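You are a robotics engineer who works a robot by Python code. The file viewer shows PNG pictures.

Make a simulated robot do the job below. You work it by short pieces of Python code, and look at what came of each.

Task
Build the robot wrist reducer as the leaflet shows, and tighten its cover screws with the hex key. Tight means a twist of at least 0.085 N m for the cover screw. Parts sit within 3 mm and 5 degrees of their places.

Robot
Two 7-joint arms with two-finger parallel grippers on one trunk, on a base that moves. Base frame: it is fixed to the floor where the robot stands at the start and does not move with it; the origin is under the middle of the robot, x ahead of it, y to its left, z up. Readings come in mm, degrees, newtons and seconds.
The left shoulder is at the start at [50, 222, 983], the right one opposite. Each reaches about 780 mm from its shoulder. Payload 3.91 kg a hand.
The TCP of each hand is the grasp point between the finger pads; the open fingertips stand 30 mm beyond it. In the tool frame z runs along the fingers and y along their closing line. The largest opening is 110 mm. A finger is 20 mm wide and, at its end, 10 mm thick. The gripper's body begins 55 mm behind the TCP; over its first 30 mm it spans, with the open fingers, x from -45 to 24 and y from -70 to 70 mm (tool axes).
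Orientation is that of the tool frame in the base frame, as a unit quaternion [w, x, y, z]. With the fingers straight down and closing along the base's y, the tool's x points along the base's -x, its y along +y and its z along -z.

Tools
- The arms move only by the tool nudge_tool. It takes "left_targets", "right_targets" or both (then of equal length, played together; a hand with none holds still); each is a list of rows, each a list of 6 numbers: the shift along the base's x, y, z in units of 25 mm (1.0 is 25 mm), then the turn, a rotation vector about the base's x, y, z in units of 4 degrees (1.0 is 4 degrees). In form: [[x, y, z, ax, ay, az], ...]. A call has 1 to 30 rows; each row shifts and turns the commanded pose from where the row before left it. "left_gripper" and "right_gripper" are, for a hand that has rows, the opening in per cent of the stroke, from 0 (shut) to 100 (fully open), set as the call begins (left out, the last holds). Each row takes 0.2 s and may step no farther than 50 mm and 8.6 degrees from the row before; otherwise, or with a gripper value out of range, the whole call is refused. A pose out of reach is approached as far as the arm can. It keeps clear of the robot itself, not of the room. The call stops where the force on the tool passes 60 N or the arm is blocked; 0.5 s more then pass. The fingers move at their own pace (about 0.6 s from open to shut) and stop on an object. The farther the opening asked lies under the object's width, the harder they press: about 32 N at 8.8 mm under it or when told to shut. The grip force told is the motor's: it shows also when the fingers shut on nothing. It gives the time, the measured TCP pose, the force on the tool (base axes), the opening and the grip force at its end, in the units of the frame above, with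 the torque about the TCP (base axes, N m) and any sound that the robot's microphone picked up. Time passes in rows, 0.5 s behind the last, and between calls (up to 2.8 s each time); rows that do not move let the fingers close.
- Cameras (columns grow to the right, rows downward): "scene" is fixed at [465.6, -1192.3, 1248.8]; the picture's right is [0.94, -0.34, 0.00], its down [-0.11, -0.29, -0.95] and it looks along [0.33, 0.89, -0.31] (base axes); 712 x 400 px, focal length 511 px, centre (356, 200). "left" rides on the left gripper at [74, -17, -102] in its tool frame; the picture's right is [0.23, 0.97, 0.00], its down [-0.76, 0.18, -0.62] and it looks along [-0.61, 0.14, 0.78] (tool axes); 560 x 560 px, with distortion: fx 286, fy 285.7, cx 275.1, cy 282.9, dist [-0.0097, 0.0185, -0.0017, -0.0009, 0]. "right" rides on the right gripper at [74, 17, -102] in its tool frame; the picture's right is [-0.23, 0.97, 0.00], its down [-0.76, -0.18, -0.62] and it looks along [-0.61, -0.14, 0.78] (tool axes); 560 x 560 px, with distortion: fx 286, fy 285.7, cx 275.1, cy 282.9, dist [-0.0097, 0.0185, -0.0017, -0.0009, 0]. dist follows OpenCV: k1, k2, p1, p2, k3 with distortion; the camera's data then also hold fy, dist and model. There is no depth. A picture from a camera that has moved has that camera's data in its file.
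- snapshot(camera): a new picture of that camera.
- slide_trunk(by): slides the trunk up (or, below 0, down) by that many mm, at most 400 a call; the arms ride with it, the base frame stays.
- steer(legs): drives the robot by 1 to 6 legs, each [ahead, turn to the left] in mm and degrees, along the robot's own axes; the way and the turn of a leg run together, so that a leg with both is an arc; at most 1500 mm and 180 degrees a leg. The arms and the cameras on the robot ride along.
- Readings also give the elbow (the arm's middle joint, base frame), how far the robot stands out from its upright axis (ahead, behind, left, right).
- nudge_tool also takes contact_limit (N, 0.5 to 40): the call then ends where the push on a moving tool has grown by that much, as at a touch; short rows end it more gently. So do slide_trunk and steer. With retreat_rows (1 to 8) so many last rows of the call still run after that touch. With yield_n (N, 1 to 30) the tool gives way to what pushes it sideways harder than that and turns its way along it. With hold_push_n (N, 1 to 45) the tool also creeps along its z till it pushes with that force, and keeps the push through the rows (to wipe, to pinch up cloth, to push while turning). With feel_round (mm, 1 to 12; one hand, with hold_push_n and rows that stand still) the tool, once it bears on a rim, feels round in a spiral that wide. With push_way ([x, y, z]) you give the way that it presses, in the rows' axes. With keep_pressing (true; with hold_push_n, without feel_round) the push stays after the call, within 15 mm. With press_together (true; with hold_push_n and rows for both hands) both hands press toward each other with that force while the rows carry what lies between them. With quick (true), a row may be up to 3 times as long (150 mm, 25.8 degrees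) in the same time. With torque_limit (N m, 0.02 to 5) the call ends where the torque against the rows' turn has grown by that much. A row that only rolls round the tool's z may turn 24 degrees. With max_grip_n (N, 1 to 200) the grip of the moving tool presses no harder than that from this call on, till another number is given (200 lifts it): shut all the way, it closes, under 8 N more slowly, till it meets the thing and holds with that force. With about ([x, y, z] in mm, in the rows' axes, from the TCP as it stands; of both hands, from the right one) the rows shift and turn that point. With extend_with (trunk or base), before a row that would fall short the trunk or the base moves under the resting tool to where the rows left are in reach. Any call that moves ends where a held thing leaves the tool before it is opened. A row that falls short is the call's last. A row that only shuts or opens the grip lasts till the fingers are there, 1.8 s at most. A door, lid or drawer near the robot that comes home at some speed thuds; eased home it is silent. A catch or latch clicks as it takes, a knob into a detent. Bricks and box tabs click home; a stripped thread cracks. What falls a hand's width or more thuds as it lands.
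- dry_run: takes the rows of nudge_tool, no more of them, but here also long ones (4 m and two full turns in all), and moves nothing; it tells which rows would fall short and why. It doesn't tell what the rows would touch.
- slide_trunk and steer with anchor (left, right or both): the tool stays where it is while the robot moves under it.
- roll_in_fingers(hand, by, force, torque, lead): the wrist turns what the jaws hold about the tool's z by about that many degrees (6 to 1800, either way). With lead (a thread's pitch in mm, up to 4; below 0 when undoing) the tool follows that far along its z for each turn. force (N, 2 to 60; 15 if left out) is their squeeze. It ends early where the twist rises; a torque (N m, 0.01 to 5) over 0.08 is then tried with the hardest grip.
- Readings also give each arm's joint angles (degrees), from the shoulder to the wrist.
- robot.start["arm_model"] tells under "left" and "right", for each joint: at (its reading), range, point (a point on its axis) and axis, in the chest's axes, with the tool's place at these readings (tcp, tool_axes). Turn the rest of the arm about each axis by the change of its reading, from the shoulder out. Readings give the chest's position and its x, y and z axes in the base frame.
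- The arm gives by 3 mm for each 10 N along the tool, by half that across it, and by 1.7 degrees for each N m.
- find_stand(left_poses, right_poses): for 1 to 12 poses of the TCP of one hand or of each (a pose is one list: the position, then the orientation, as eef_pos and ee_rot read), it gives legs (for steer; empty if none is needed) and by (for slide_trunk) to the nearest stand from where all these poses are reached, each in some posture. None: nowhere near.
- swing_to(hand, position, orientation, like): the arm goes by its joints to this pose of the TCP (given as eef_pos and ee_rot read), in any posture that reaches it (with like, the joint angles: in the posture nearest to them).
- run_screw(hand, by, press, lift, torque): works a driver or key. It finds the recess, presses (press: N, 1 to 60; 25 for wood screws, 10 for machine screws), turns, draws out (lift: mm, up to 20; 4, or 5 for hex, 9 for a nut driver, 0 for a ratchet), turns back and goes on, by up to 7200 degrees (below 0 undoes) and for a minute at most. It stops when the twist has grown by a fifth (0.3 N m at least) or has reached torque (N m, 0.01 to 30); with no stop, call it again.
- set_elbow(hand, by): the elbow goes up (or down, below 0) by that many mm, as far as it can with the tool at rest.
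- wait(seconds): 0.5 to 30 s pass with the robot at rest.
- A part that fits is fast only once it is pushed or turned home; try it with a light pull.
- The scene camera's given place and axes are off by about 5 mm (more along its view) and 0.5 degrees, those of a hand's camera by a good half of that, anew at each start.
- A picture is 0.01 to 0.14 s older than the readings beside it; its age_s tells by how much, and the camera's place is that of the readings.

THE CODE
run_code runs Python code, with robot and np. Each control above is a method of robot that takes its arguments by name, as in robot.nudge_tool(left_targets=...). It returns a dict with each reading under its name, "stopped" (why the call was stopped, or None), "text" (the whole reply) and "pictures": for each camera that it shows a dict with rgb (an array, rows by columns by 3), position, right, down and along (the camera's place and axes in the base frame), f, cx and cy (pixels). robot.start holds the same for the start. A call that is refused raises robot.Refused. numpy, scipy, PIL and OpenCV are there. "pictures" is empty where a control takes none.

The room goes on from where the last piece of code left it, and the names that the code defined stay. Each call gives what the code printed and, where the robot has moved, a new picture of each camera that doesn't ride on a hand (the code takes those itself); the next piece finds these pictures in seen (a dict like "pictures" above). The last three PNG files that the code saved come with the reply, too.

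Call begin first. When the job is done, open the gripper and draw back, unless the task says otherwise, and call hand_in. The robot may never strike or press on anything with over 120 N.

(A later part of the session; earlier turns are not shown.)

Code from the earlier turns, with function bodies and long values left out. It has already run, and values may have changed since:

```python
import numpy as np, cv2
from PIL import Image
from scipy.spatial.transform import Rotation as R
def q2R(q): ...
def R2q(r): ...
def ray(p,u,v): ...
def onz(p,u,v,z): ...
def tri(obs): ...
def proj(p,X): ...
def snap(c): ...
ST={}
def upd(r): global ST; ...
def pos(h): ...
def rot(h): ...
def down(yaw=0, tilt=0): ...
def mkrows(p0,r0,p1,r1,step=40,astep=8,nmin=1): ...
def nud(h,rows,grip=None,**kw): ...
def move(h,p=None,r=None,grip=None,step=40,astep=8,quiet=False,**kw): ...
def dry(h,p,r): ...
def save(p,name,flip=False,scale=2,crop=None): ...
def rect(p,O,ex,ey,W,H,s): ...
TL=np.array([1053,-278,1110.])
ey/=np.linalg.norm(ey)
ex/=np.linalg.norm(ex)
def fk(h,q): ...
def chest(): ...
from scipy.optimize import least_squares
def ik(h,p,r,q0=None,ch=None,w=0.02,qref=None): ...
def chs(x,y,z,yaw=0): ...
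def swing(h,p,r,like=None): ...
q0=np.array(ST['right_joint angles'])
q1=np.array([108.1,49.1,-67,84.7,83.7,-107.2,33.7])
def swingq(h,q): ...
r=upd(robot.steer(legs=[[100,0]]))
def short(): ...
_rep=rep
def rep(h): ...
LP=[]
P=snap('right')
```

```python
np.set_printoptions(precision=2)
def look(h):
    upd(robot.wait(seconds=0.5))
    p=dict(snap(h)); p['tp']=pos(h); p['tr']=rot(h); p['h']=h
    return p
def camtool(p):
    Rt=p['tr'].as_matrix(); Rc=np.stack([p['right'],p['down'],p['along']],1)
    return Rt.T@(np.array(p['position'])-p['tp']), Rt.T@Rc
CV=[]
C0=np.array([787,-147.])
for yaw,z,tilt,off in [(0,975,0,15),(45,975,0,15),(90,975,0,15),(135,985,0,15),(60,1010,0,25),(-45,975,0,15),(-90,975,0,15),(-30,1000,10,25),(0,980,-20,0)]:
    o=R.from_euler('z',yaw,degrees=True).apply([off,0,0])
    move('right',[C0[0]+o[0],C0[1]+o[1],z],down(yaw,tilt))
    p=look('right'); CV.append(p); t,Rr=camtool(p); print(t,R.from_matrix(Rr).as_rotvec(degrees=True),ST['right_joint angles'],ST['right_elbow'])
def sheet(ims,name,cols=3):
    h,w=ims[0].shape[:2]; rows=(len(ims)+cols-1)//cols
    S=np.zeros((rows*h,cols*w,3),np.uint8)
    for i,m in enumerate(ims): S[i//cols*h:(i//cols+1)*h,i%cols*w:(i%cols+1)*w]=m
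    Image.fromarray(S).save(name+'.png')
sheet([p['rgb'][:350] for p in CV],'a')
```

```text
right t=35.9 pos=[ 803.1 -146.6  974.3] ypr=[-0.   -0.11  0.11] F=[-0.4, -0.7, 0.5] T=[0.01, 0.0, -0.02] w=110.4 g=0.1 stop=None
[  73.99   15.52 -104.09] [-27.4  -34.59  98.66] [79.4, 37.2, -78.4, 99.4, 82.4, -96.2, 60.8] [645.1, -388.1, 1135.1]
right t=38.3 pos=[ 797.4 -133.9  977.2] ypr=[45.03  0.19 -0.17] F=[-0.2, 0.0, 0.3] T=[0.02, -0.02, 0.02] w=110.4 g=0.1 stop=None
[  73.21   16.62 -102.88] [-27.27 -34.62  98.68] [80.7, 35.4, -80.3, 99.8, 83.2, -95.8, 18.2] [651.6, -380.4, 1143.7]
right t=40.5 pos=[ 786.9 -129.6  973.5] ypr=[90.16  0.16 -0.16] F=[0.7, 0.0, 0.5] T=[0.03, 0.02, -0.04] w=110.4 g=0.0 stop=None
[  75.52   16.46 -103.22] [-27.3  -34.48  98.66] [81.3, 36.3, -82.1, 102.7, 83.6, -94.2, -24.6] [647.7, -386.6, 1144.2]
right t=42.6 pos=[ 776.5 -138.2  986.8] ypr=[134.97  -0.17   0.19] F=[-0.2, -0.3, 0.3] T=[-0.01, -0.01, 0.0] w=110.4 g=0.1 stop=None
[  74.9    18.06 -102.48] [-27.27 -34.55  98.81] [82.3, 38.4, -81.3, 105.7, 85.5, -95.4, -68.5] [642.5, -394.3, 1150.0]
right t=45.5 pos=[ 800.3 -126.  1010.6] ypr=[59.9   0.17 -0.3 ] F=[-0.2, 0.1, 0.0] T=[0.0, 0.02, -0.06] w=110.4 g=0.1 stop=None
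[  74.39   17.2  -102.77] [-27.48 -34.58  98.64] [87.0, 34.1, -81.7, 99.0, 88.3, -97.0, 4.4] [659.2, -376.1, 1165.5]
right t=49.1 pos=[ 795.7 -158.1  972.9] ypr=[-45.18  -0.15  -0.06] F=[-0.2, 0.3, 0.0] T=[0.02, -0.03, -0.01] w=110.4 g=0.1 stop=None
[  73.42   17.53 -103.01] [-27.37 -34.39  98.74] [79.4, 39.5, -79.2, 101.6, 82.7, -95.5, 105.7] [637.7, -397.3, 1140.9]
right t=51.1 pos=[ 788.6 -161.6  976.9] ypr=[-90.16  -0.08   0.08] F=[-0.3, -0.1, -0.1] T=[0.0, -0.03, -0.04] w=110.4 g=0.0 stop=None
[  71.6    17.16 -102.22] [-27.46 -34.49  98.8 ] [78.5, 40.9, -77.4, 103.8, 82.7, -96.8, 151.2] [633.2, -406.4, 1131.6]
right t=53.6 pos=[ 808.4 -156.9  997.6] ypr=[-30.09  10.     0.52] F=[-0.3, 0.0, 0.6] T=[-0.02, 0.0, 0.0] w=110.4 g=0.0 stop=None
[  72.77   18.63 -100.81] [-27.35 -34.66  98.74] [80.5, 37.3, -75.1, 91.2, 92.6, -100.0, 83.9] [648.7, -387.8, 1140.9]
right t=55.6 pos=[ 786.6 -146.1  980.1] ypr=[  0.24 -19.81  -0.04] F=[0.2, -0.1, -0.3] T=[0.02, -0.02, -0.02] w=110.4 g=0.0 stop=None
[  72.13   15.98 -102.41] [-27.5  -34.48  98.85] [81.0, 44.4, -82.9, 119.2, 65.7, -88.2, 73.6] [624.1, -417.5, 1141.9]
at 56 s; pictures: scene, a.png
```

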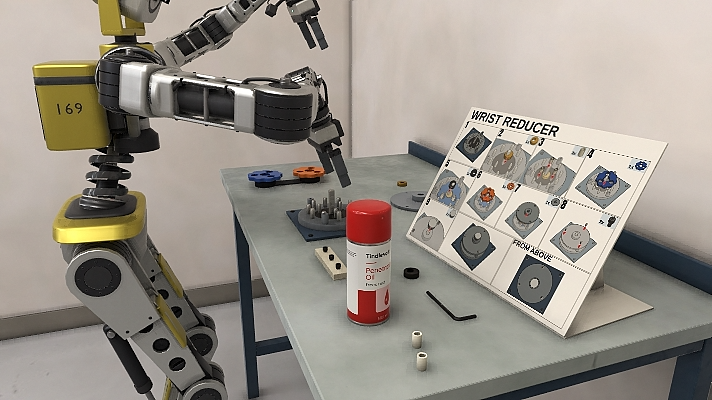

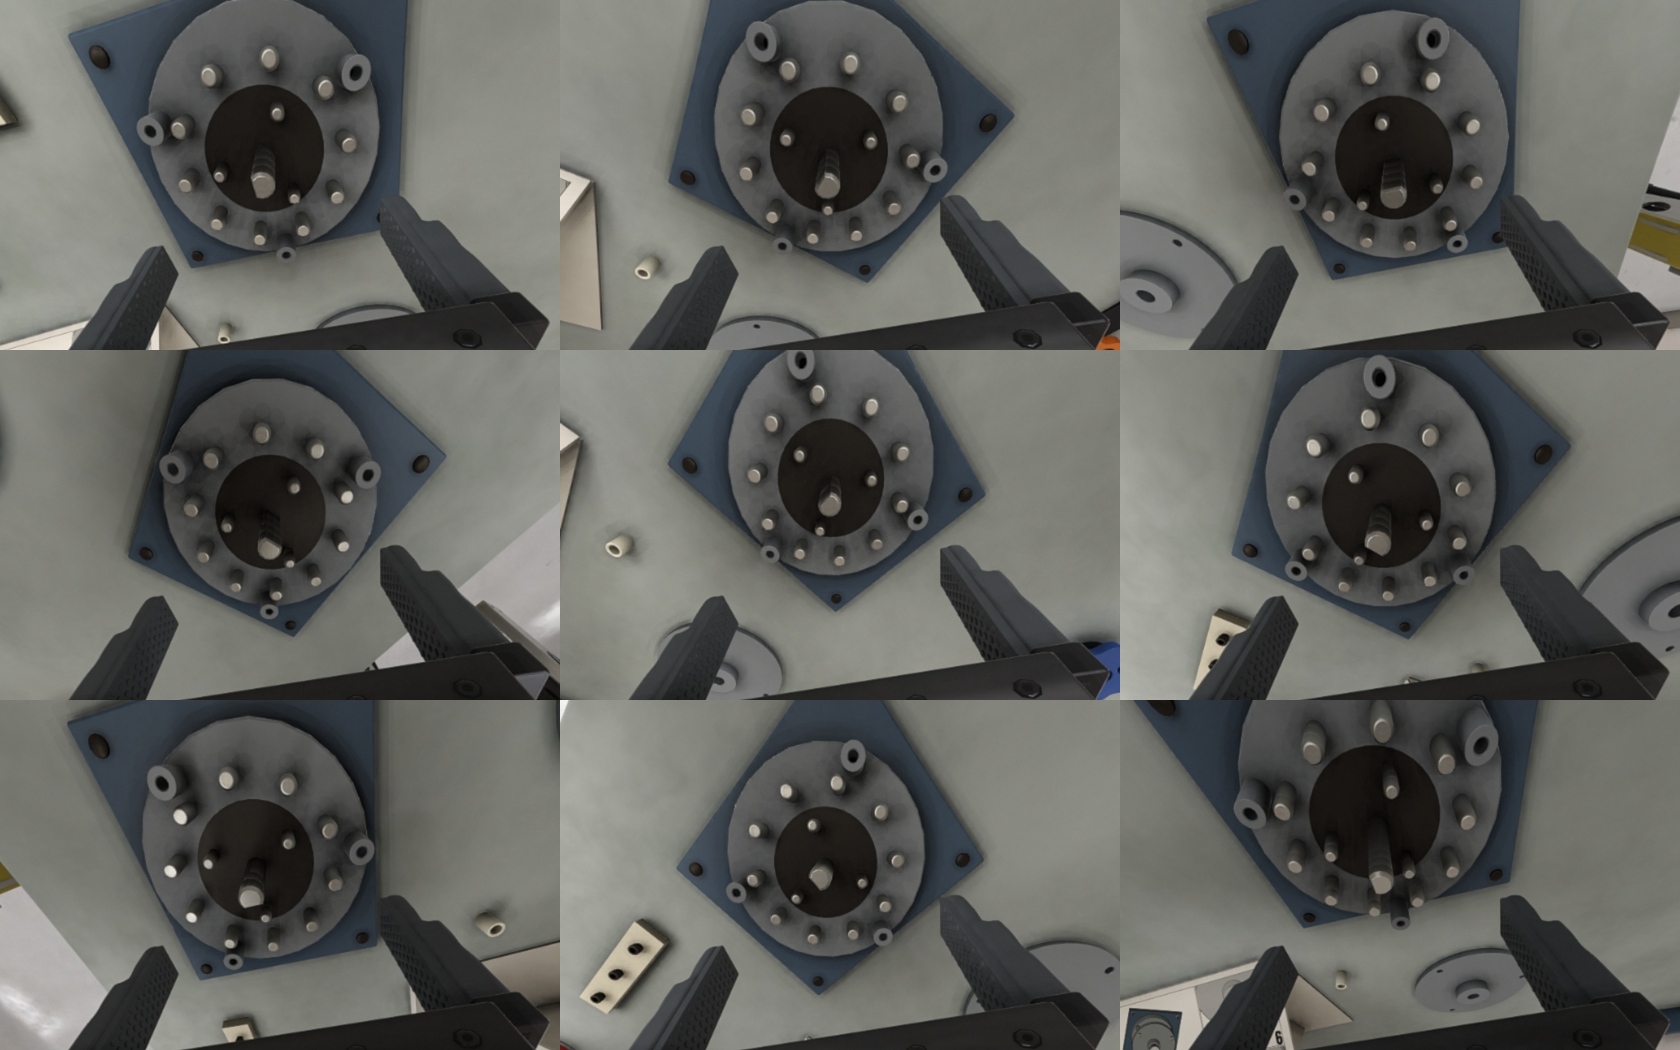

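```python
def top(p,c,z,W,s):
    # plan view, picture up = +x, picture right = -y
    return rect(p,[c[0]+W/2,c[1]+W/2,z],[0,-1,0],[-1,0,0],W,W,s)
def top2w(c,W,s,u,v): return np.array([c[0]+W/2-v/s,c[1]+W/2-u/s])
print(tri([(CV[0],356,72),(CV[1],935-560,169),(CV[2],1457-1120,243)]))
print(tri([(CV[0],150,131),(CV[1],761-560,42),(CV[2],1433-1120,39)]))
print(tri([(CV[0],268,57),(CV[1],899-560,102),(CV[2],1476-1120,182)]))
print(tri([(CV[0],277,113),(CV[1],870-560,142),(CV[2],1437-1120,188)]))
print(tri([(CV[0],263,185),(CV[1],828-560,185),(CV[2],1393-1120,196)]))
sheet([top(p,C0,886,160,3.4) for p in CV],'a')
```

```text
(array([748.24, -90.47, 892.21]), [2.56, 0.27, 2.5])
(array([ 749.13, -207.94,  895.07]), [2.92, 0.4, 2.65])
(array([ 732.25, -133.86,  894.68]), [2.97, 0.37, 2.77])
(array([ 757.06, -135.05,  893.14]), [2.85, 0.54, 2.58])
(array([ 782.71, -148.9 ,  926.72]), [2.38, 0.21, 2.54])
at 56 s; pictures: a.png
```

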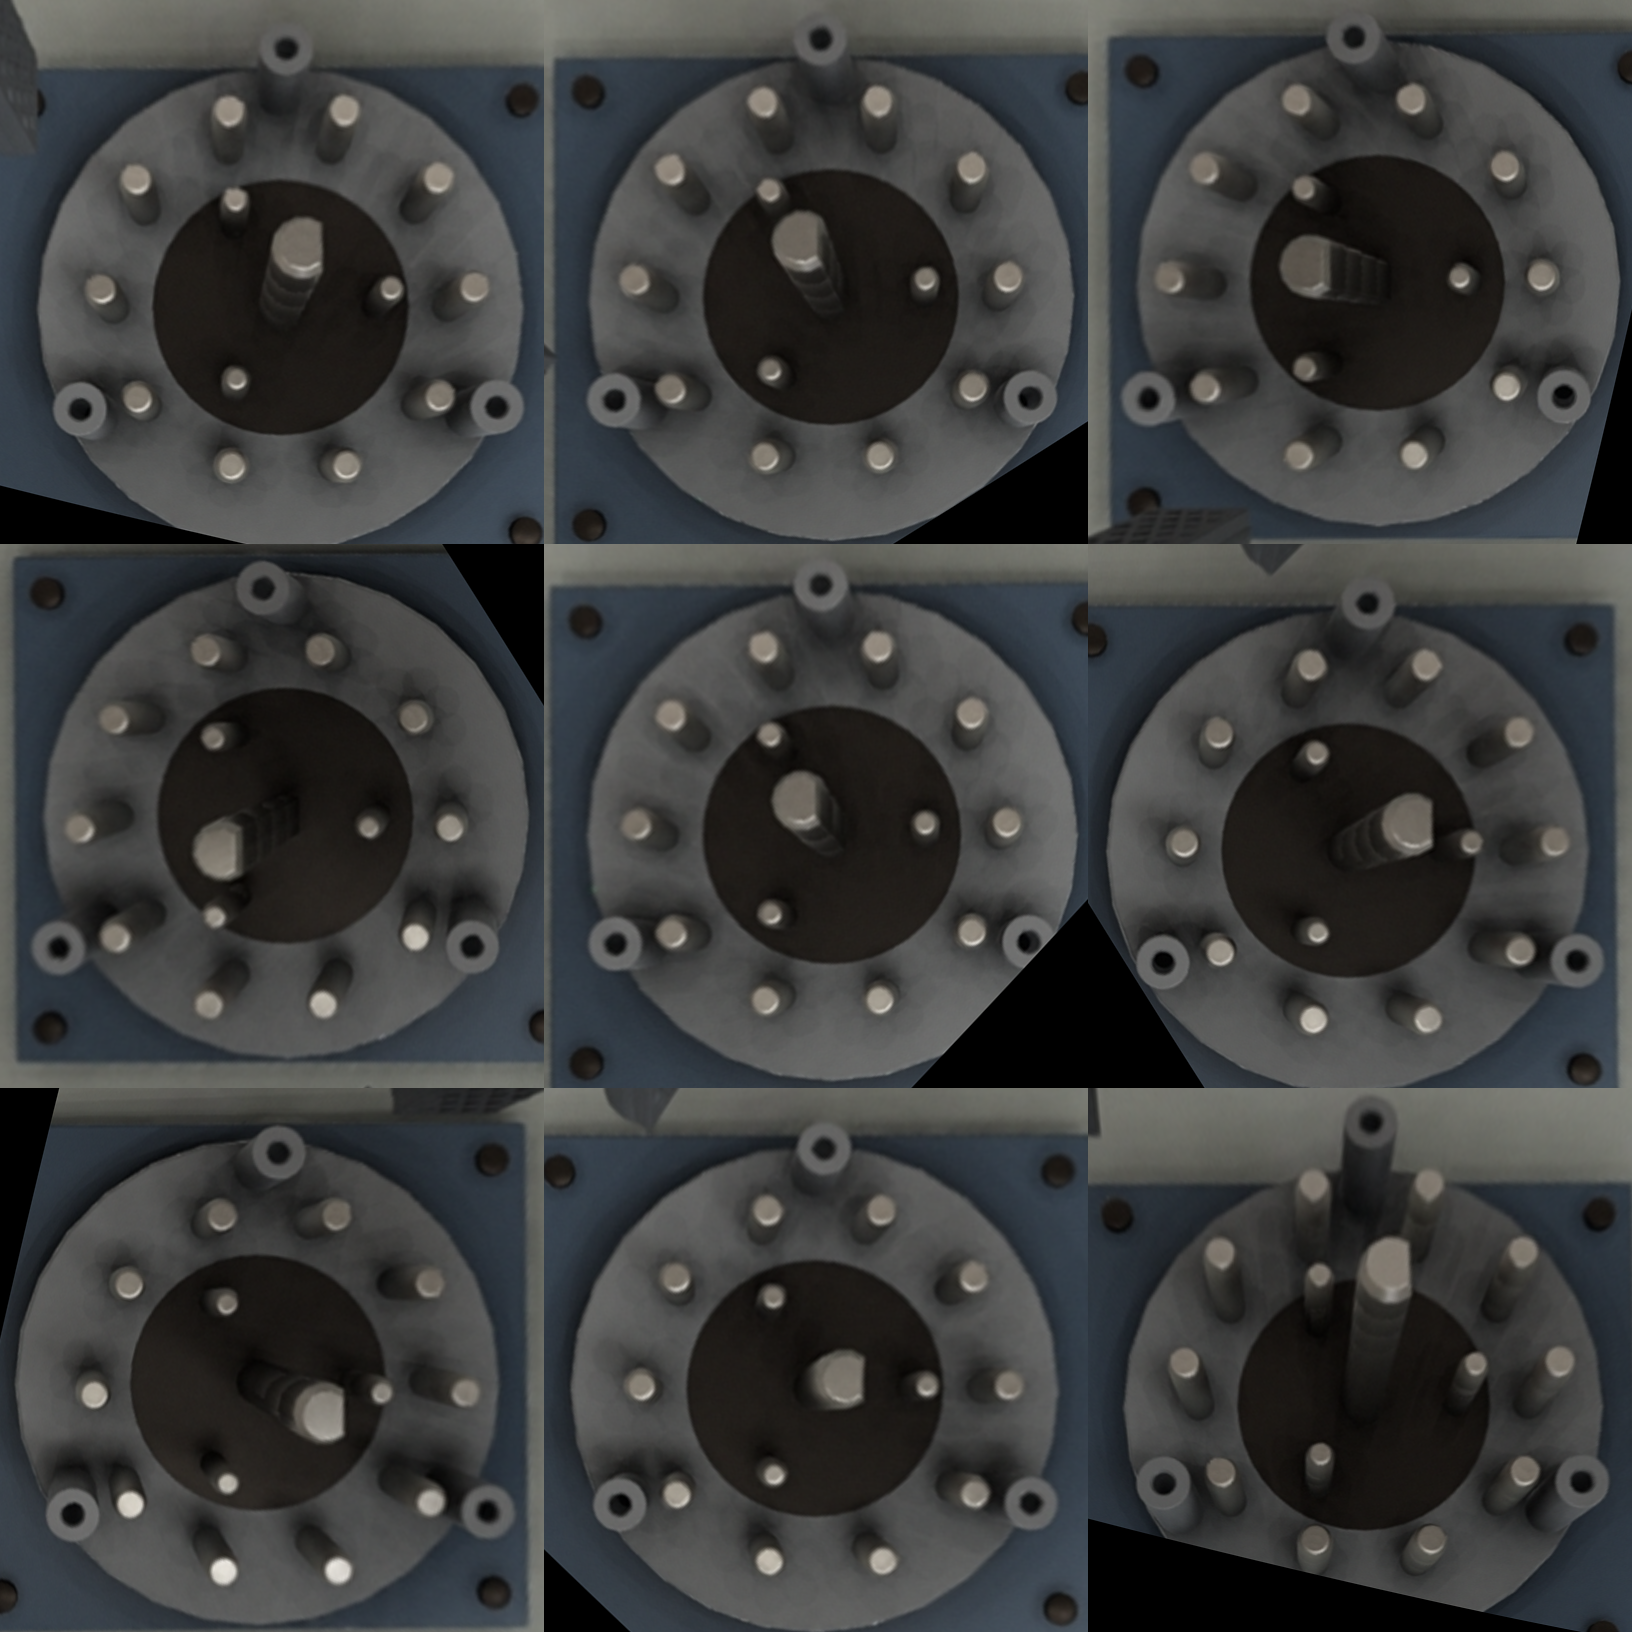

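```python
from scipy import ndimage as ndi
def circfit(p,c,z,r0,sign=1,dr=1.5,chan=None,n=48,ret=False,mask=None):
    # find circle edge on plane z near centre c, radius r0; sign=+1: bright inside
    img=p['rgb'].astype(np.float32)
    g=img.mean(2) if chan is None else img@np.array(chan,np.float32)
    c=np.array(c[:2],float); r=r0
    for it in range(4):
        a=np.arange(n)*2*np.pi/n; rr=np.arange(-dr,dr+1e-6,0.05)+r
        X=np.stack([c[0]+np.outer(np.cos(a),rr),c[1]+np.outer(np.sin(a),rr),np.full((n,len(rr)),z)],-1).reshape(-1,3)
        uv=proj(p,X); v=ndi.map_coordinates(g,[uv[:,1],uv[:,0]],order=3,mode='nearest').reshape(n,-1)
        d=-sign*ndi.gaussian_filter1d(v,3,axis=1,order=1,mode='nearest')
        k=d.argmax(1); w=np.maximum(d.max(1),0); ok=(k>0)&(k<len(rr)-1)
        if mask is not None: ok&=mask(np.degrees(a))
        E=np.stack([c[0]+np.cos(a)*rr[k],c[1]+np.sin(a)*rr[k]],1)[ok]
        if len(E)<8: return None
        s=least_squares(lambda x:np.linalg.norm(E-x[:2],axis=1)-x[2],np.r_[c,r],loss='cauchy',f_scale=0.15)
        c=s.x[:2]; r=s.x[2]
    return (c,r,float(np.median(np.abs(s.fun))))
tops=[(286,48),(820-544,39),(1353-1088,37),(263,588-544),(820-544,585-544),(1367-1088,603-544),(278,1152-1088),(824-544,1148-1088),(1370-1088,1122-1088)]
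def uvec(a): return np.array([np.cos(np.radians(a)),np.sin(np.radians(a))])
feat=[('post',70.7*uvec(a)) for a in (0,120,240)]+[('ring',55*uvec(-90+36*i)) for i in range(10)]+[('car',30.5*uvec(-90+120*i)) for i in range(3)]
OBS=[]
for i,p in enumerate(CV):
    c=top2w(C0,160,3.4,*tops[i])-feat[0][1]
    row=[]
    for j,(k,o) in enumerate(feat):
        f=circfit(p,c+o,886,{'post':3.3,'ring':4,'car':3.2}[k],-1 if k=='post' else 1,dr=1.6)
        if f is None: row.append('--'); continue
        uv=proj(p,[*f[0],886])[0]
        if not(12<uv[0]<548 and 14<uv[1]<300): row.append('--'); continue
        row.append(f'{f[1]:.2f}/{f[2]:.2f}'); OBS.append((i,j,uv))
    print(i,' '.join(row))
```

```text
0 3.24/0.14 3.25/0.05 3.36/0.09 4.13/0.05 4.20/0.10 4.26/0.10 4.34/0.10 4.25/0.10 4.39/0.13 4.09/0.05 3.74/0.05 3.81/0.05 4.16/0.09 3.19/0.05 3.28/0.17 2.98/0.05
1 3.32/0.05 3.25/0.05 3.49/0.05 4.13/0.05 4.15/0.09 4.16/0.14 4.20/0.11 4.29/0.12 4.27/0.11 4.26/0.15 3.85/0.10 3.87/0.10 4.05/0.05 3.21/0.10 3.16/0.10 3.36/0.11
2 3.25/0.05 3.12/0.08 3.51/0.10 4.03/0.05 4.13/0.05 4.20/0.13 4.34/0.15 4.44/0.12 4.49/0.20 4.20/0.11 3.87/0.05 3.72/0.05 3.72/0.05 3.00/0.05 3.25/0.08 3.29/0.07
3 3.35/0.07 3.08/0.07 3.36/0.10 3.69/0.09 4.00/0.05 4.53/0.14 4.47/0.14 4.08/0.10 3.96/0.06 4.01/0.09 3.79/0.05 3.75/0.06 3.69/0.05 2.85/0.05 3.38/0.11 2.82/0.05
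4 3.17/0.05 3.22/0.09 -- 4.06/0.05 4.35/0.10 4.27/0.11 4.23/0.12 4.17/0.09 4.20/0.10 4.24/0.10 3.83/0.05 3.80/0.10 3.78/0.08 3.07/0.08 3.27/0.10 3.43/0.10
5 3.13/0.06 3.40/0.09 3.30/0.06 4.05/0.05 4.14/0.10 4.17/0.10 4.30/0.15 4.06/0.05 3.91/0.05 3.76/0.05 3.73/0.06 3.74/0.05 4.11/0.06 3.10/0.05 3.17/0.15 2.80/0.05
6 3.32/0.05 3.47/0.10 3.25/0.10 3.88/0.06 4.03/0.06 4.11/0.09 4.64/0.14 3.83/0.05 3.73/0.05 3.75/0.05 3.75/0.05 3.70/0.05 3.75/0.05 2.82/0.05 2.80/0.05 2.73/0.05
7 3.31/0.05 3.27/0.05 3.18/0.10 4.00/0.05 4.06/0.05 4.14/0.10 4.14/0.11 4.05/0.06 3.76/0.05 3.80/0.09 3.68/0.05 3.75/0.05 4.05/0.13 3.18/0.16 3.08/0.11 2.78/0.05
8 3.30/0.08 3.28/0.04 3.23/0.05 4.19/0.06 4.19/0.07 4.13/0.09 4.20/0.09 4.19/0.10 4.17/0.10 4.16/0.10 4.10/0.05 4.10/0.04 4.18/0.06 3.15/0.06 3.19/0.10 3.18/0.05
at 56 s; pictures: none, as the robot has not moved
```

```python
def camR(p): return np.stack([p['right'],p['down'],p['along']],1)
def withpose(p,t,Rc):
    q=dict(p); q['position']=np.array(t); q['right'],q['down'],q['along']=Rc[:,0],Rc[:,1],Rc[:,2]; return q
def corr(p,he,dv=None):
    Rc=R.from_matrix(camR(p)).as_matrix(); t=np.array(p['position'])+Rc@he[:3]; Rc=Rc@R.from_rotvec(he[3:6],degrees=True).as_matrix()
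    if dv is not None: t=t+dv[:3]; Rc=R.from_rotvec(dv[3:],degrees=True).as_matrix()@Rc
    return withpose(p,t,Rc)
def struct(s):
    cx,cy,zp,zr,zc,rp,rr,rc,a,ac=s
    return np.array([[*(np.array([cx,cy])+rp*uvec(a+b)),zp] for b in (0,120,240)]+[[*(np.array([cx,cy])+rr*uvec(a-90+36*i)),zr] for i in range(10)]+[[*(np.array([cx,cy])+rc*uvec(ac-90+120*i)),zc] for i in range(3)])
def bundle(views,obs,sp=0.5,sr=0.1):
    n=len(views)
    def f(x):
        he=x[:6]; X=struct(x[6:16]); dv=x[16:].reshape(n,6); res=[]
        for i,p in enumerate(views):
            js=[j for ii,j,uv in obs if ii==i]; U=np.array([uv for ii,j,uv in obs if ii==i])
            res.append(((proj(corr(p,he,dv[i]),X[js])-U)/0.4).ravel())
        return np.r_[np.concatenate(res),(dv[:,:3]/sp).ravel(),(dv[:,3:]/sr).ravel(),he[:3]/4,he[3:]/0.4]
    s=least_squares(f,np.r_[np.zeros(6),785,-148,888,888,888,70,55,30,0,0,np.zeros(6*n)],loss='soft_l1')
    cov=np.linalg.inv(s.jac.T@s.jac)
    print('he',s.x[:6],'+-',np.sqrt(np.diag(cov))[:6]); print('struct',s.x[6:16],'+-',np.sqrt(np.diag(cov))[6:16]); print(s.x[16:].reshape(n,6)); print('rms px',np.sqrt(np.mean(s.fun[:2*len(obs)]**2))*0.4,s.cost)
    return s.x
xa=bundle(CV,OBS)
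Rn=R.from_matrix(np.array([[-0.23,0.97,0],[-0.76,-0.18,-0.62],[-0.61,-0.14,0.78]]).T)
Rm=R.from_matrix(np.array([camtool(p)[1] for p in CV])).mean()
CV2=[withpose(p,p['tp']+p['tr'].apply([74,17,-102]),(p['tr']*Rm).as_matrix()) for p in CV]
xb=bundle(CV2,OBS)
```

```text
he [ 2.92  0.38 -1.46 -0.39  0.03 -0.01] +- [0.64 1.31 2.86 0.12 0.25 0.27]
struct [ 781.7  -147.21  896.22  896.58  895.72   67.46   52.37   29.24    0.33    0.34] +- [0.3  0.32 2.   2.   2.01 1.25 0.97 0.54 0.35 0.36]
[[ 0.47  0.5  -0.3   0.06 -0.02 -0.02]
 [-0.03 -0.31 -0.26 -0.03  0.02 -0.05]
 [-0.16 -0.22 -0.2  -0.    0.04  0.  ]
 [-0.28  0.73 -0.04  0.09  0.03  0.02]
 [-0.02 -0.01 -0.49 -0.01  0.02  0.02]
 [ 0.37 -0.53  0.4  -0.11 -0.04 -0.01]
 [ 0.35  0.6   0.14  0.04 -0.04 -0.03]
 [-0.31 -0.01  1.26 -0.02  0.04  0.04]
 [-0.26 -0.36  0.16 -0.05  0.03  0.02]]
rms px 0.21839288961206865 43.024748665466355
he [ 3.44  0.29 -2.93 -0.39  0.04  0.05] +- [0.64 1.26 2.49 0.12 0.25 0.27]
struct [ 781.01 -146.23  892.66  893.03  892.15   68.84   53.44   29.84    0.27    0.28] +- [0.27 0.31 1.84 1.84 1.85 1.03 0.8  0.45 0.35 0.37]
[[-0.19 -0.25  0.79 -0.05  0.01 -0.01]
 [ 0.35 -0.04 -0.28 -0.01 -0.03 -0.03]
 [ 0.15 -1.29 -0.03 -0.04 -0.01  0.04]
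 [-0.12  0.38 -0.21  0.04  0.01 -0.03]
 [-0.35  0.38  0.02  0.05  0.04  0.09]
 [ 0.08  0.37  0.46  0.01 -0.    0.01]
 [-0.03 -0.3  -0.42 -0.02 -0.02 -0.06]
 [ 0.25  0.71 -0.12  0.07 -0.03  0.02]
 [-0.12 -0.44  0.12 -0.02  0.01 -0.04]]
rms px 0.2201496912986509 42.648403451845965
at 56 s; pictures: none, as the robot has not moved
```

```python
CMD={h:(pos(h),rot(h)) for h in ['left','right']}
def look(h,w=True):
    if w: upd(robot.wait(seconds=0.5))
    p=dict(snap(h)); p['tp']=pos(h); p['tr']=rot(h); p['h']=h; p['q']=ST[h+'_joint angles']; p['ch']=chest(); p['cmd']=CMD[h]; p['w']=ST[h+'_grip_width']
    return p
def go(h,p=None,r=None,grip=None,step=30,astep=7,quiet=False,**kw):
    p0,r0=CMD[h]; p=p0 if p is None else np.array(p,float); r=r0 if r is None else r
    rows=mkrows(p0,r0,p,r,step,astep); ok=True
    for i in range(0,len(rows),30):
        res=nud(h,rows[i:i+30],grip,**kw)
        if res['stopped'] or 'out of reach' in res['text']: ok=False; break
    CMD[h]=(p,r) if ok else (pos(h),rot(h))
    if not quiet or not ok: rep(h)
    return ok
NV=[]
for p,r in [([800,-150,1130],down(0,-10)),([770,-100,1060],down(0)),([830,-220,1060],down(0)),([810,-150,960],down(0)),([760,-150,965],down(0)),([800,-210,975],down(0)),([800,-100,975],down(0)),([787,-140,960],down(90)),([740,-140,1000],down(90)),([840,-140,1000],down(90)),([790,-160,1100],down(-60)),([790,-160,960],down(-60))]:
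    go('right',p,r,quiet=True); v=look('right'); NV.append(v)
    print(v['tp']-v['cmd'][0],(v['tr']*v['cmd'][1].inv()).as_rotvec(degrees=True),v['ch'][0])
sheet([p['rgb'][:350] for p in NV],'a')
```

```text
[0.4 1.  2. ] [-0.01 -0.44  0.11] [ 351.7    0.5 1177.1]
[ 0.8  0.1 -0.2] [-0.34 -0.11  0.23] [ 351.7    0.5 1177.1]
[0.2 2.  1.5] [-0.34 -0.11  0.23] [ 351.6    1.5 1183.9]
[ 0.   1.6 -0.9] [-0.34 -0.11  0.23] [ 351.8    0.1 1176.6]
[ 0.9 -0.5 -0.6] [-0.23 -0.23  0.23] [ 351.4   -0.4 1174.7]
[ 1.3 -0.1  1.2] [-0.23 -0.23  0.23] [ 351.4   -0.4 1174.7]
[-1.  -0.6  0.8] [-0.23 -0.23  0.23] [ 351.3   -1.5 1181.6]
[ 0.2 -0.9 -0.9] [ 0.16 -0.16 -0.08] [ 350.9   -0.4 1180.4]
[ 1.5 -0.4 -2.6] [ 0.08 -0.08 -0.24] [ 351.7    0.6 1173.9]
[-1.4 -0.6  0.5] [ 0.08 -0.24 -0.16] [ 351.7    0.6 1173.9]
[-0.1 -1.2 -2.1] [-0.41 -0.03 -0.  ] [ 351.2   -0.5 1171.3]
[-1.  -0.4 -0.7] [-0.35  0.07 -0.1 ] [ 351.    -0.1 1167.9]
at 82 s; pictures: scene, a.png
```

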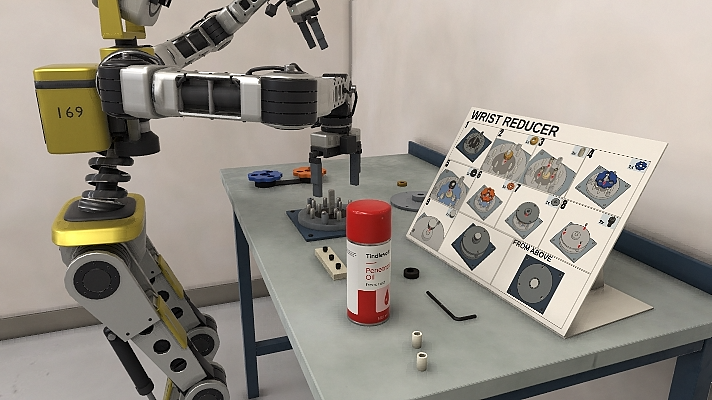

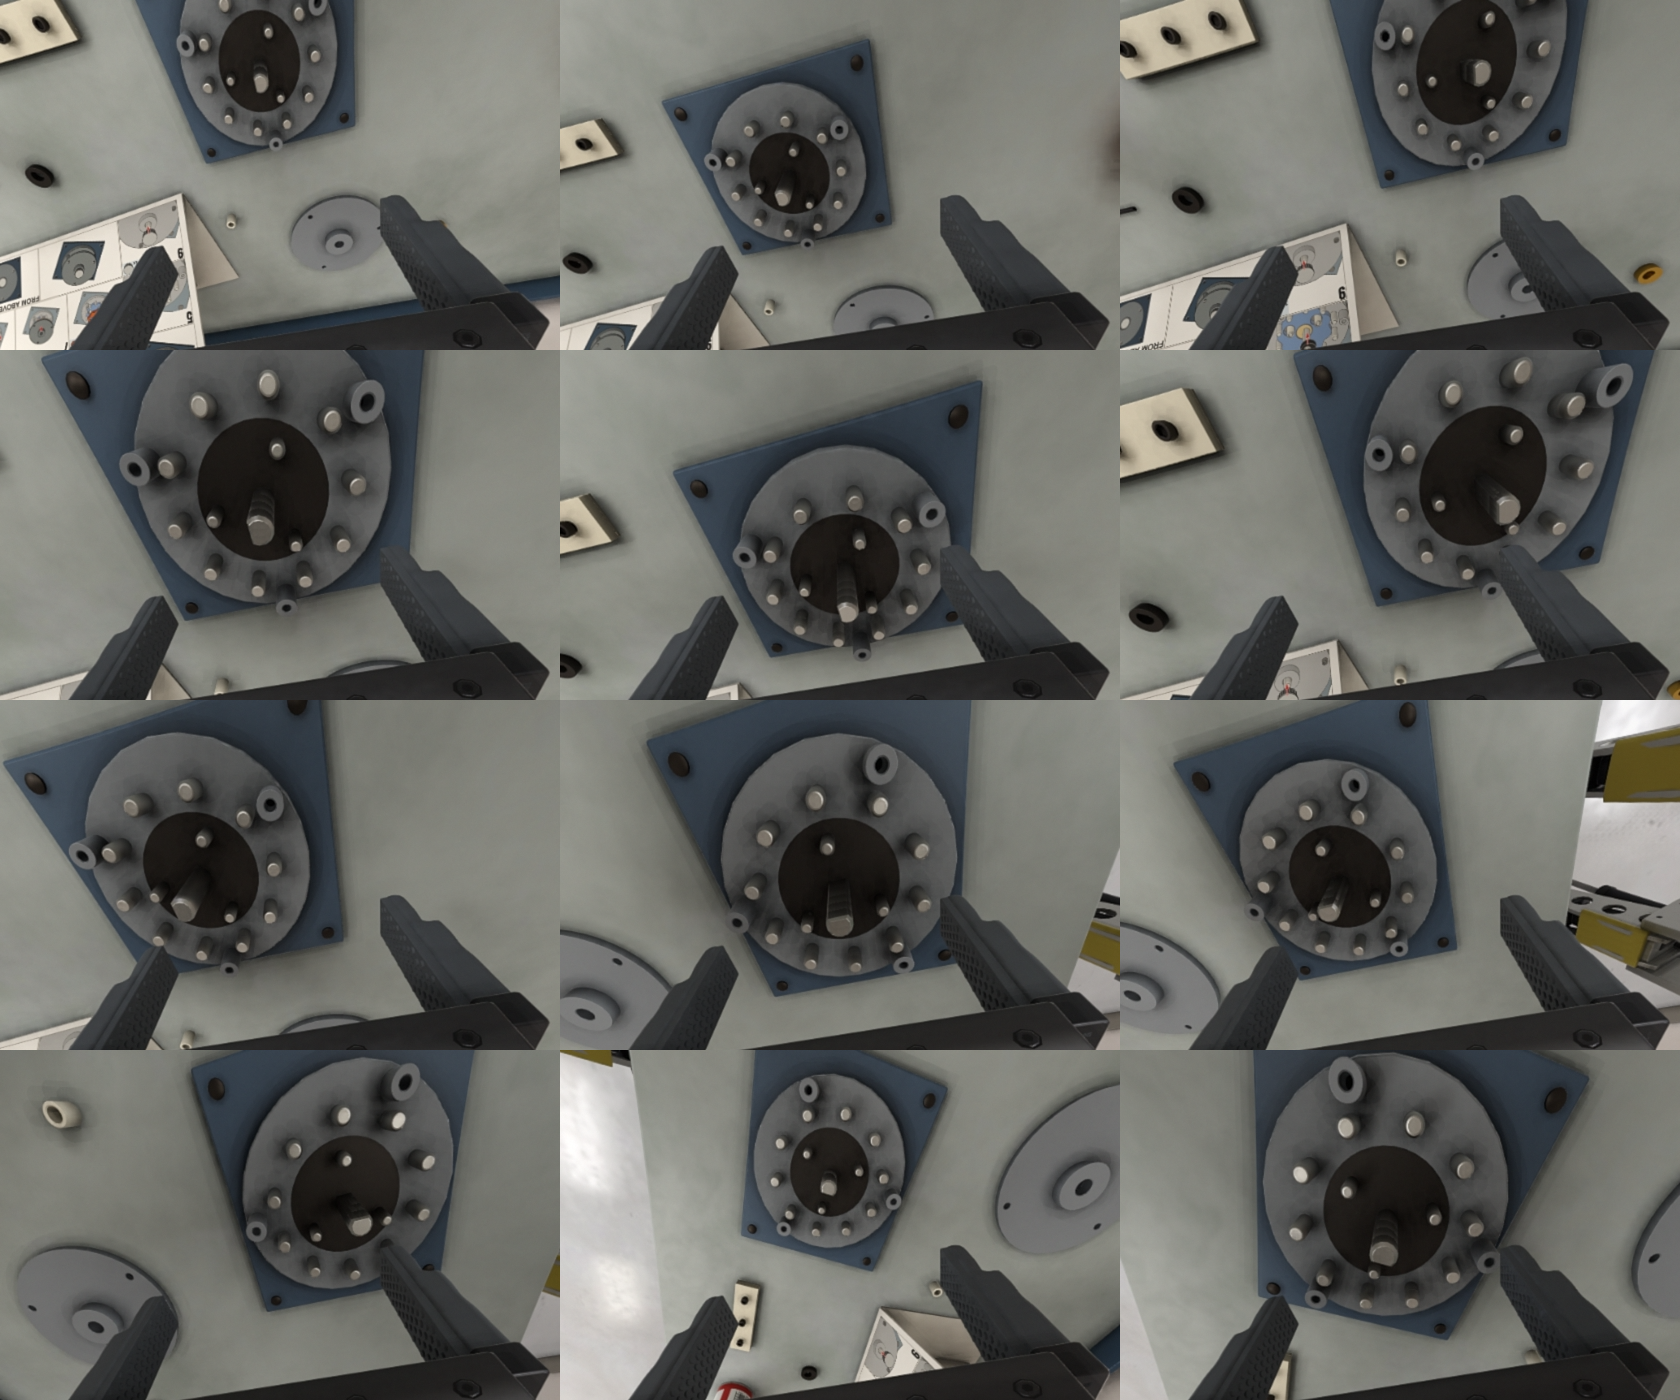

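```python
def detect(p,he,s,iters=2,skip=()):
    X=struct(s); q=corr(p,he); out=[]
    sh=np.zeros(2)
    for it in range(iters):
        out=[]; ds=[]
        for j in range(16):
            if j in skip: continue
            k=feat[j][0]; r0={'post':3.15,'ring':3.9,'car':3.0}[k]
            uv=proj(q,X[j])[0]
            if not(14<uv[0]<546 and 14<uv[1]<300): continue
            f=circfit(q,X[j,:2]+sh,X[j,2],r0,-1 if k=='post' else 1,dr=1.6 if it==0 else 1.2)
            if f is None or abs(f[1]-r0)>0.55 or f[2]>0.17: continue
            d=f[0]-X[j,:2]
            if it>0 and np.linalg.norm(d-sh)>0.9: continue
            ds.append(d); out.append((j,proj(q,[*f[0],X[j,2]])[0]))
        if ds: sh=np.median(ds,0)
    return out,sh
OBS2=list(OBS)
for i,p in enumerate(NV):
    o,sh=detect(p,xa[:6],xa[6:16]); print(len(o),sh); OBS2+=[(i+9,j,uv) for j,uv in o]
xa=bundle(CV+NV,OBS2)
def frompose(p,tp,tr): return withpose(p,tp+tr.apply([74,17,-102]),(tr*Rm).as_matrix())
ON=[(i-9,j,uv) for i,j,uv in OBS2 if i>=9]
print('eef'); xb=bundle([frompose(p,p['tp'],p['tr']) for p in NV],ON)
print('cmd'); xc=bundle([frompose(p,*p['cmd']) for p in NV],ON)
def jp(p):
    pp,T,_,_=fk(p['h'],p['q']); c,C=p['ch']; return C@pp+c,R.from_matrix(C@T)
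print('joint'); xd=bundle([frompose(p,*jp(p)) for p in NV],ON)
```

```text
12 [-0.55 -0.52]
16 [-1.27 -1.33]
12 [-0.36  0.41]
16 [ 0.3  -0.24]
15 [-0.45  1.12]
15 [-1.23  0.59]
16 [0.6  0.29]
16 [-0.99 -0.14]
16 [0.33 0.27]
14 [-0.7  -0.61]
15 [-0.2   0.45]
16 [-1.02 -0.37]
he [ 3.    0.21 -0.83 -0.41 -0.09  0.18] +- [0.42 1.02 1.27 0.08 0.17 0.19]
struct [ 781.49 -147.22  896.55  896.85  896.07   66.99   52.03   29.06    0.1     0.11] +- [0.21 0.21 1.58 1.58 1.58 0.2  0.16 0.09 0.24 0.25]
[[ 0.38  0.47 -0.59  0.06 -0.01 -0.02]
 [-0.12 -0.28 -0.55 -0.03  0.04 -0.05]
 [-0.32 -0.14 -0.49 -0.01  0.06  0.  ]
 [-0.55  0.86 -0.34  0.07  0.04  0.02]
 [-0.12 -0.03 -0.99 -0.02  0.04  0.02]
 [ 0.27 -0.67  0.13 -0.1  -0.02 -0.01]
 [ 0.15  0.44 -0.12  0.05 -0.03 -0.03]
 [-0.45 -0.03  0.76 -0.02  0.06  0.04]
 [-0.24 -0.39 -0.06 -0.07  0.05  0.01]
 [ 0.03  0.16 -0.08  0.03 -0.    0.01]
 [ 0.46  0.95  0.31  0.07 -0.11  0.04]
 [-0.25 -0.08 -0.04 -0.03  0.04  0.  ]
 [-0.38  0.16  0.08 -0.    0.07  0.03]
 [ 0.1  -0.68  0.54 -0.04 -0.02 -0.02]
 [ 0.56 -0.21  0.23 -0.03 -0.04 -0.01]
 [-0.4  -0.3   0.19 -0.05  0.08 -0.01]
 [ 0.63 -0.06  0.17  0.03 -0.02  0.03]
 [-0.26 -0.04 -0.09  0.    0.04 -0.04]
 [ 0.17  0.12  0.33  0.05  0.   -0.01]
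 [-0.   -0.15 -0.09 -0.03 -0.   -0.02]
 [ 0.74  0.48  0.24  0.01 -0.04  0.  ]]
rms px 0.20465129990460224 87.72524277332731
eef
he [ 3.5   0.76 -0.34 -0.35 -0.07  0.15] +- [0.5  1.94 2.44 0.1  0.16 0.18]
struct [ 781.2  -146.23  896.98  897.21  896.5    66.59   51.75   28.89    0.18    0.19] +- [0.3  0.3  3.17 3.16 3.16 0.21 0.16 0.1  0.22 0.24]
[[-0.05  0.04 -0.04 -0.    0.02  0.04]
 [ 0.05  0.2  -0.11  0.04 -0.    0.01]
 [ 0.14  0.11  0.06  0.01 -0.03 -0.02]
 [ 0.63  0.17  0.33  0.01 -0.06 -0.03]
 [-1.11 -0.32 -0.08 -0.03  0.07 -0.01]
 [-0.14  0.18 -0.74 -0.02  0.04 -0.01]
 [ 0.18  0.09 -0.29  0.02  0.02  0.02]
 [ 0.65  0.    0.28  0.04 -0.03  0.02]
 [-0.07 -0.31  0.27 -0.01 -0.01  0.05]
 [-0.24  0.05 -0.04  0.03  0.06  0.02]
 [-0.29  0.21 -0.02  0.04  0.06 -0.06]
 [ 0.03 -1.13  0.12 -0.09 -0.01 -0.03]]
rms px 0.1903945836886982 42.36515569802468
cmd
he [ 3.89 -1.54  1.98 -0.56 -0.27  0.34] +- [0.65 2.4  3.04 0.11 0.19 0.22]
struct [ 781.19 -145.67  893.97  894.23  893.52   66.7    51.82   28.92   -0.21   -0.2 ] +- [0.44 0.41 3.91 3.91 3.91 0.29 0.22 0.13 0.28 0.29]
[[ 0.17  0.77  1.18  0.13 -0.11  0.06]
 [ 0.45  0.25  0.06  0.02 -0.06  0.11]
 [-0.24  0.8   0.98  0.16  0.02  0.04]
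 [ 0.49  1.67 -0.21  0.03 -0.02  0.08]
 [-0.44 -0.27 -0.38 -0.06  0.08  0.08]
 [ 0.34  0.16  0.26 -0.02 -0.05  0.07]
 [-0.41 -0.04  0.67 -0.06  0.06  0.09]
 [ 0.76 -0.32 -0.26 -0.02 -0.02 -0.12]
 [ 0.83 -0.13 -1.73 -0.04 -0.02 -0.22]
 [-0.86 -0.31  0.34 -0.02  0.25 -0.13]
 [-0.32 -0.42 -1.07 -0.05  0.07 -0.15]
 [-0.72 -1.01 -0.24 -0.08  0.07 -0.23]]
rms px 0.2059302383522611 72.39037254132622
joint
he [ 3.52 -0.54  0.24 -0.34  0.01 -0.07] +- [0.5  1.94 2.44 0.1  0.16 0.18]
struct [ 781.22 -145.6   894.75  894.98  894.26   66.96   52.03   29.05    0.37    0.38] +- [0.3  0.31 3.17 3.17 3.17 0.23 0.18 0.11 0.22 0.24]
[[ 0.07 -0.05 -0.17 -0.02 -0.    0.02]
 [-0.13 -0.11 -0.82  0.01  0.07 -0.02]
 [-0.04 -0.54 -0.2  -0.17  0.01  0.01]
 [-0.37 -0.    0.23 -0.01  0.03 -0.02]
 [-0.06  0.02 -0.31  0.01  0.03  0.06]
 [ 0.03  0.28 -0.06  0.02  0.01  0.01]
 [ 0.16  0.86  0.31  0.04 -0.02  0.03]
 [ 0.73  1.08  0.24  0.15 -0.04  0.04]
 [-0.18 -0.4   0.04 -0.02  0.03 -0.04]
 [-0.12 -0.1   0.07  0.01  0.06 -0.06]
 [ 0.    0.06  0.66 -0.02 -0.    0.03]
 [ 0.13 -0.32 -0.1  -0.04 -0.02 -0.1 ]]
rms px 0.19110989971367331 44.62813298200646
at 82 s; pictures: none, as the robot has not moved
```

```python
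HE={'right':xa[:6].copy()}; HS=xa[6:16].copy(); HC=HS[:2].copy()
RV=[corr(p,xa[:6],xa[16:].reshape(-1,6)[i]) for i,p in enumerate(CV+NV)]
def circ3d(views,c,z0,r0,sign=1,dr=1.5,mask=None,chan=None,its=2,verbose=True):
    c=np.array(c[:2],float); z=z0; r=r0
    for it in range(its):
        obs=[]; rs=[]
        for p in views:
            f=circfit(p,c,z,r,sign,dr,chan,mask=mask)
            if f is None or f[2]>0.25: continue
            uv=proj(p,[*f[0],z])[0]; obs.append((p,uv[0],uv[1])); rs.append(f[1])
        X,e=tri(obs); c=X[:2]; z=X[2]; r=np.median(rs)
    if verbose: print(X,'r',round(r,2),'n',len(obs),'err',np.round(np.mean(e),2))
    return X,r
circ3d(RV[:9],HC,876,35.5,-1,dr=3,its=3)
print(tri([(RV[0],263,185),(RV[1],828-560,185),(RV[2],1393-1120,196)]))
print('corners',tri([(RV[0],69,34),(RV[1],669-560,181),(RV[2],1333-1120,279)]),tri([(RV[0],99,56),(RV[1],687-560,177),(RV[2],1339-1120,268)]))
sheet([top(p,HC,930,36,14) for p in RV[:9]],'a')
```

```text
[ 781.64 -147.14  875.09] r 39.82 n 9 err 0.07
(array([ 781.72, -146.51,  927.64]), [0.37, 0.47, 0.11])
corners (array([ 751.77, -172.07, 1044.12]), [36.88, 10.49, 30.95]) (array([ 753.23, -171.55, 1038.32]), [35.95, 10.87, 29.83])
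at 82 s; pictures: a.png
```

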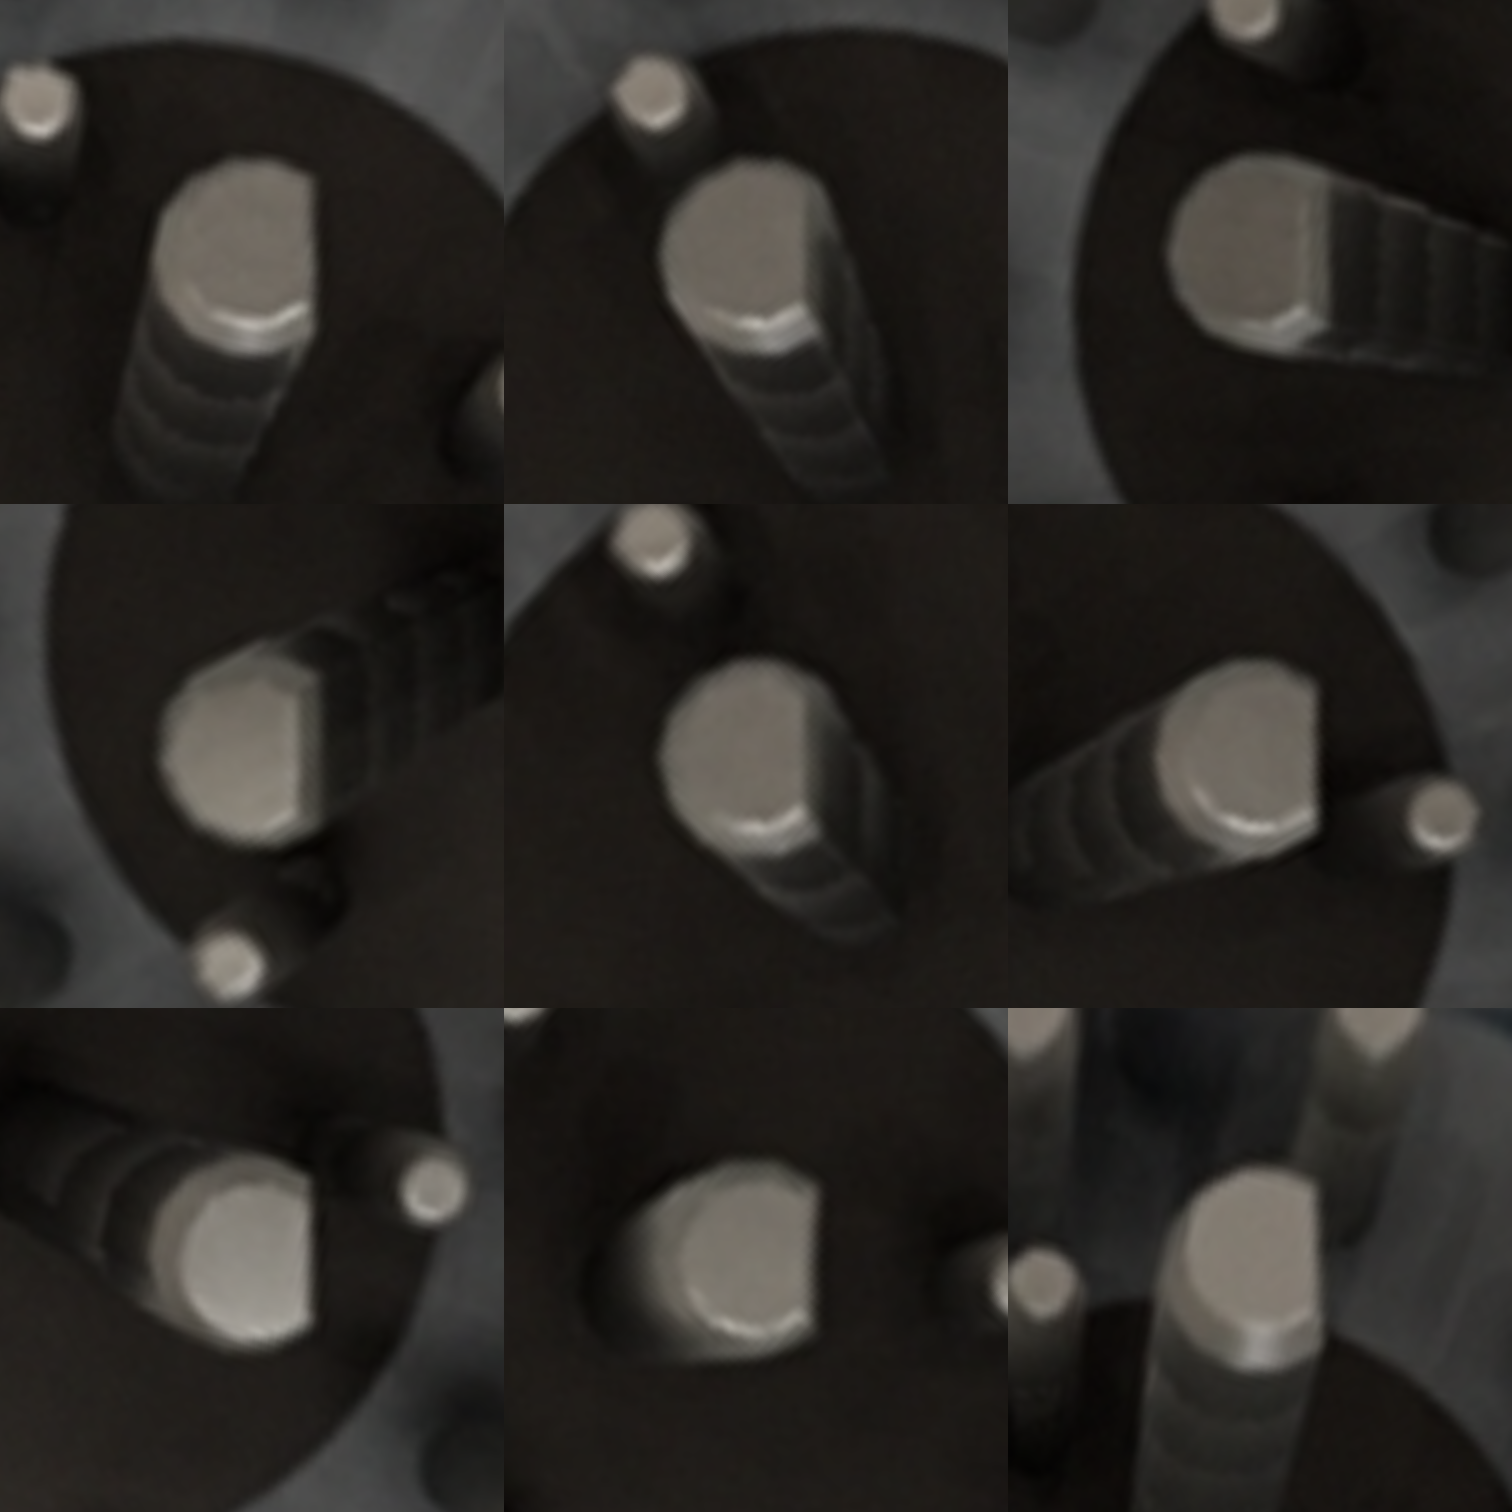

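```python
def grip(h,mm,**kw):
    r=nud(h,[[0]*6]*3,grip=max(0,min(100,mm/1.1)),**kw); return r
go('right',[800,-20,1000],down(0))
FV=[]
for w in [110,60,25,0]:
    grip('right',w); FV.append(look('right')); print(ST['right_grip_width'],ST['right_grasp_force'])
Rc0=Rm.as_matrix()
HET={'right':(np.array([74,17,-102])+Rc0@HE['right'][:3], Rc0@R.from_rotvec(HE['right'][3:],degrees=True).as_matrix())}
def intool(p): return withpose(p,*HET[p['h']])
ims=[]
for p in FV:
    im=cv2.resize(p['rgb'][170:350,130:470],None,fx=2.5,fy=2.5,interpolation=cv2.INTER_CUBIC)
    q=intool(p); w=p['w']/2
    for X in [(10,w,30),(-10,w,30),(10,-w,30),(-10,-w,30),(10,w+10,30),(10,-w-10,30),(10,w,0),(10,-w,0)]:
        u,v=proj(q,X)[0]; cv2.circle(im,(int(round((u-130+.5)*2.5-.5)),int(round((v-170+.5)*2.5-.5))),2,(255,0,0),-1)
    ims.append(im)
sheet(ims,'a',2)
```

```text
right t=84.4 pos=[799.4 -19.3 998.3] ypr=[ 0.   -0.11 -0.23] F=[-0.2, -0.5, 0.2] T=[0.01, -0.04, 0.02] w=110.4 g=0.0 stop=None
110.4 0.0
59.4 0.0
24.5 0.2
0.0 25.1
at 91 s; pictures: scene, a.png
```

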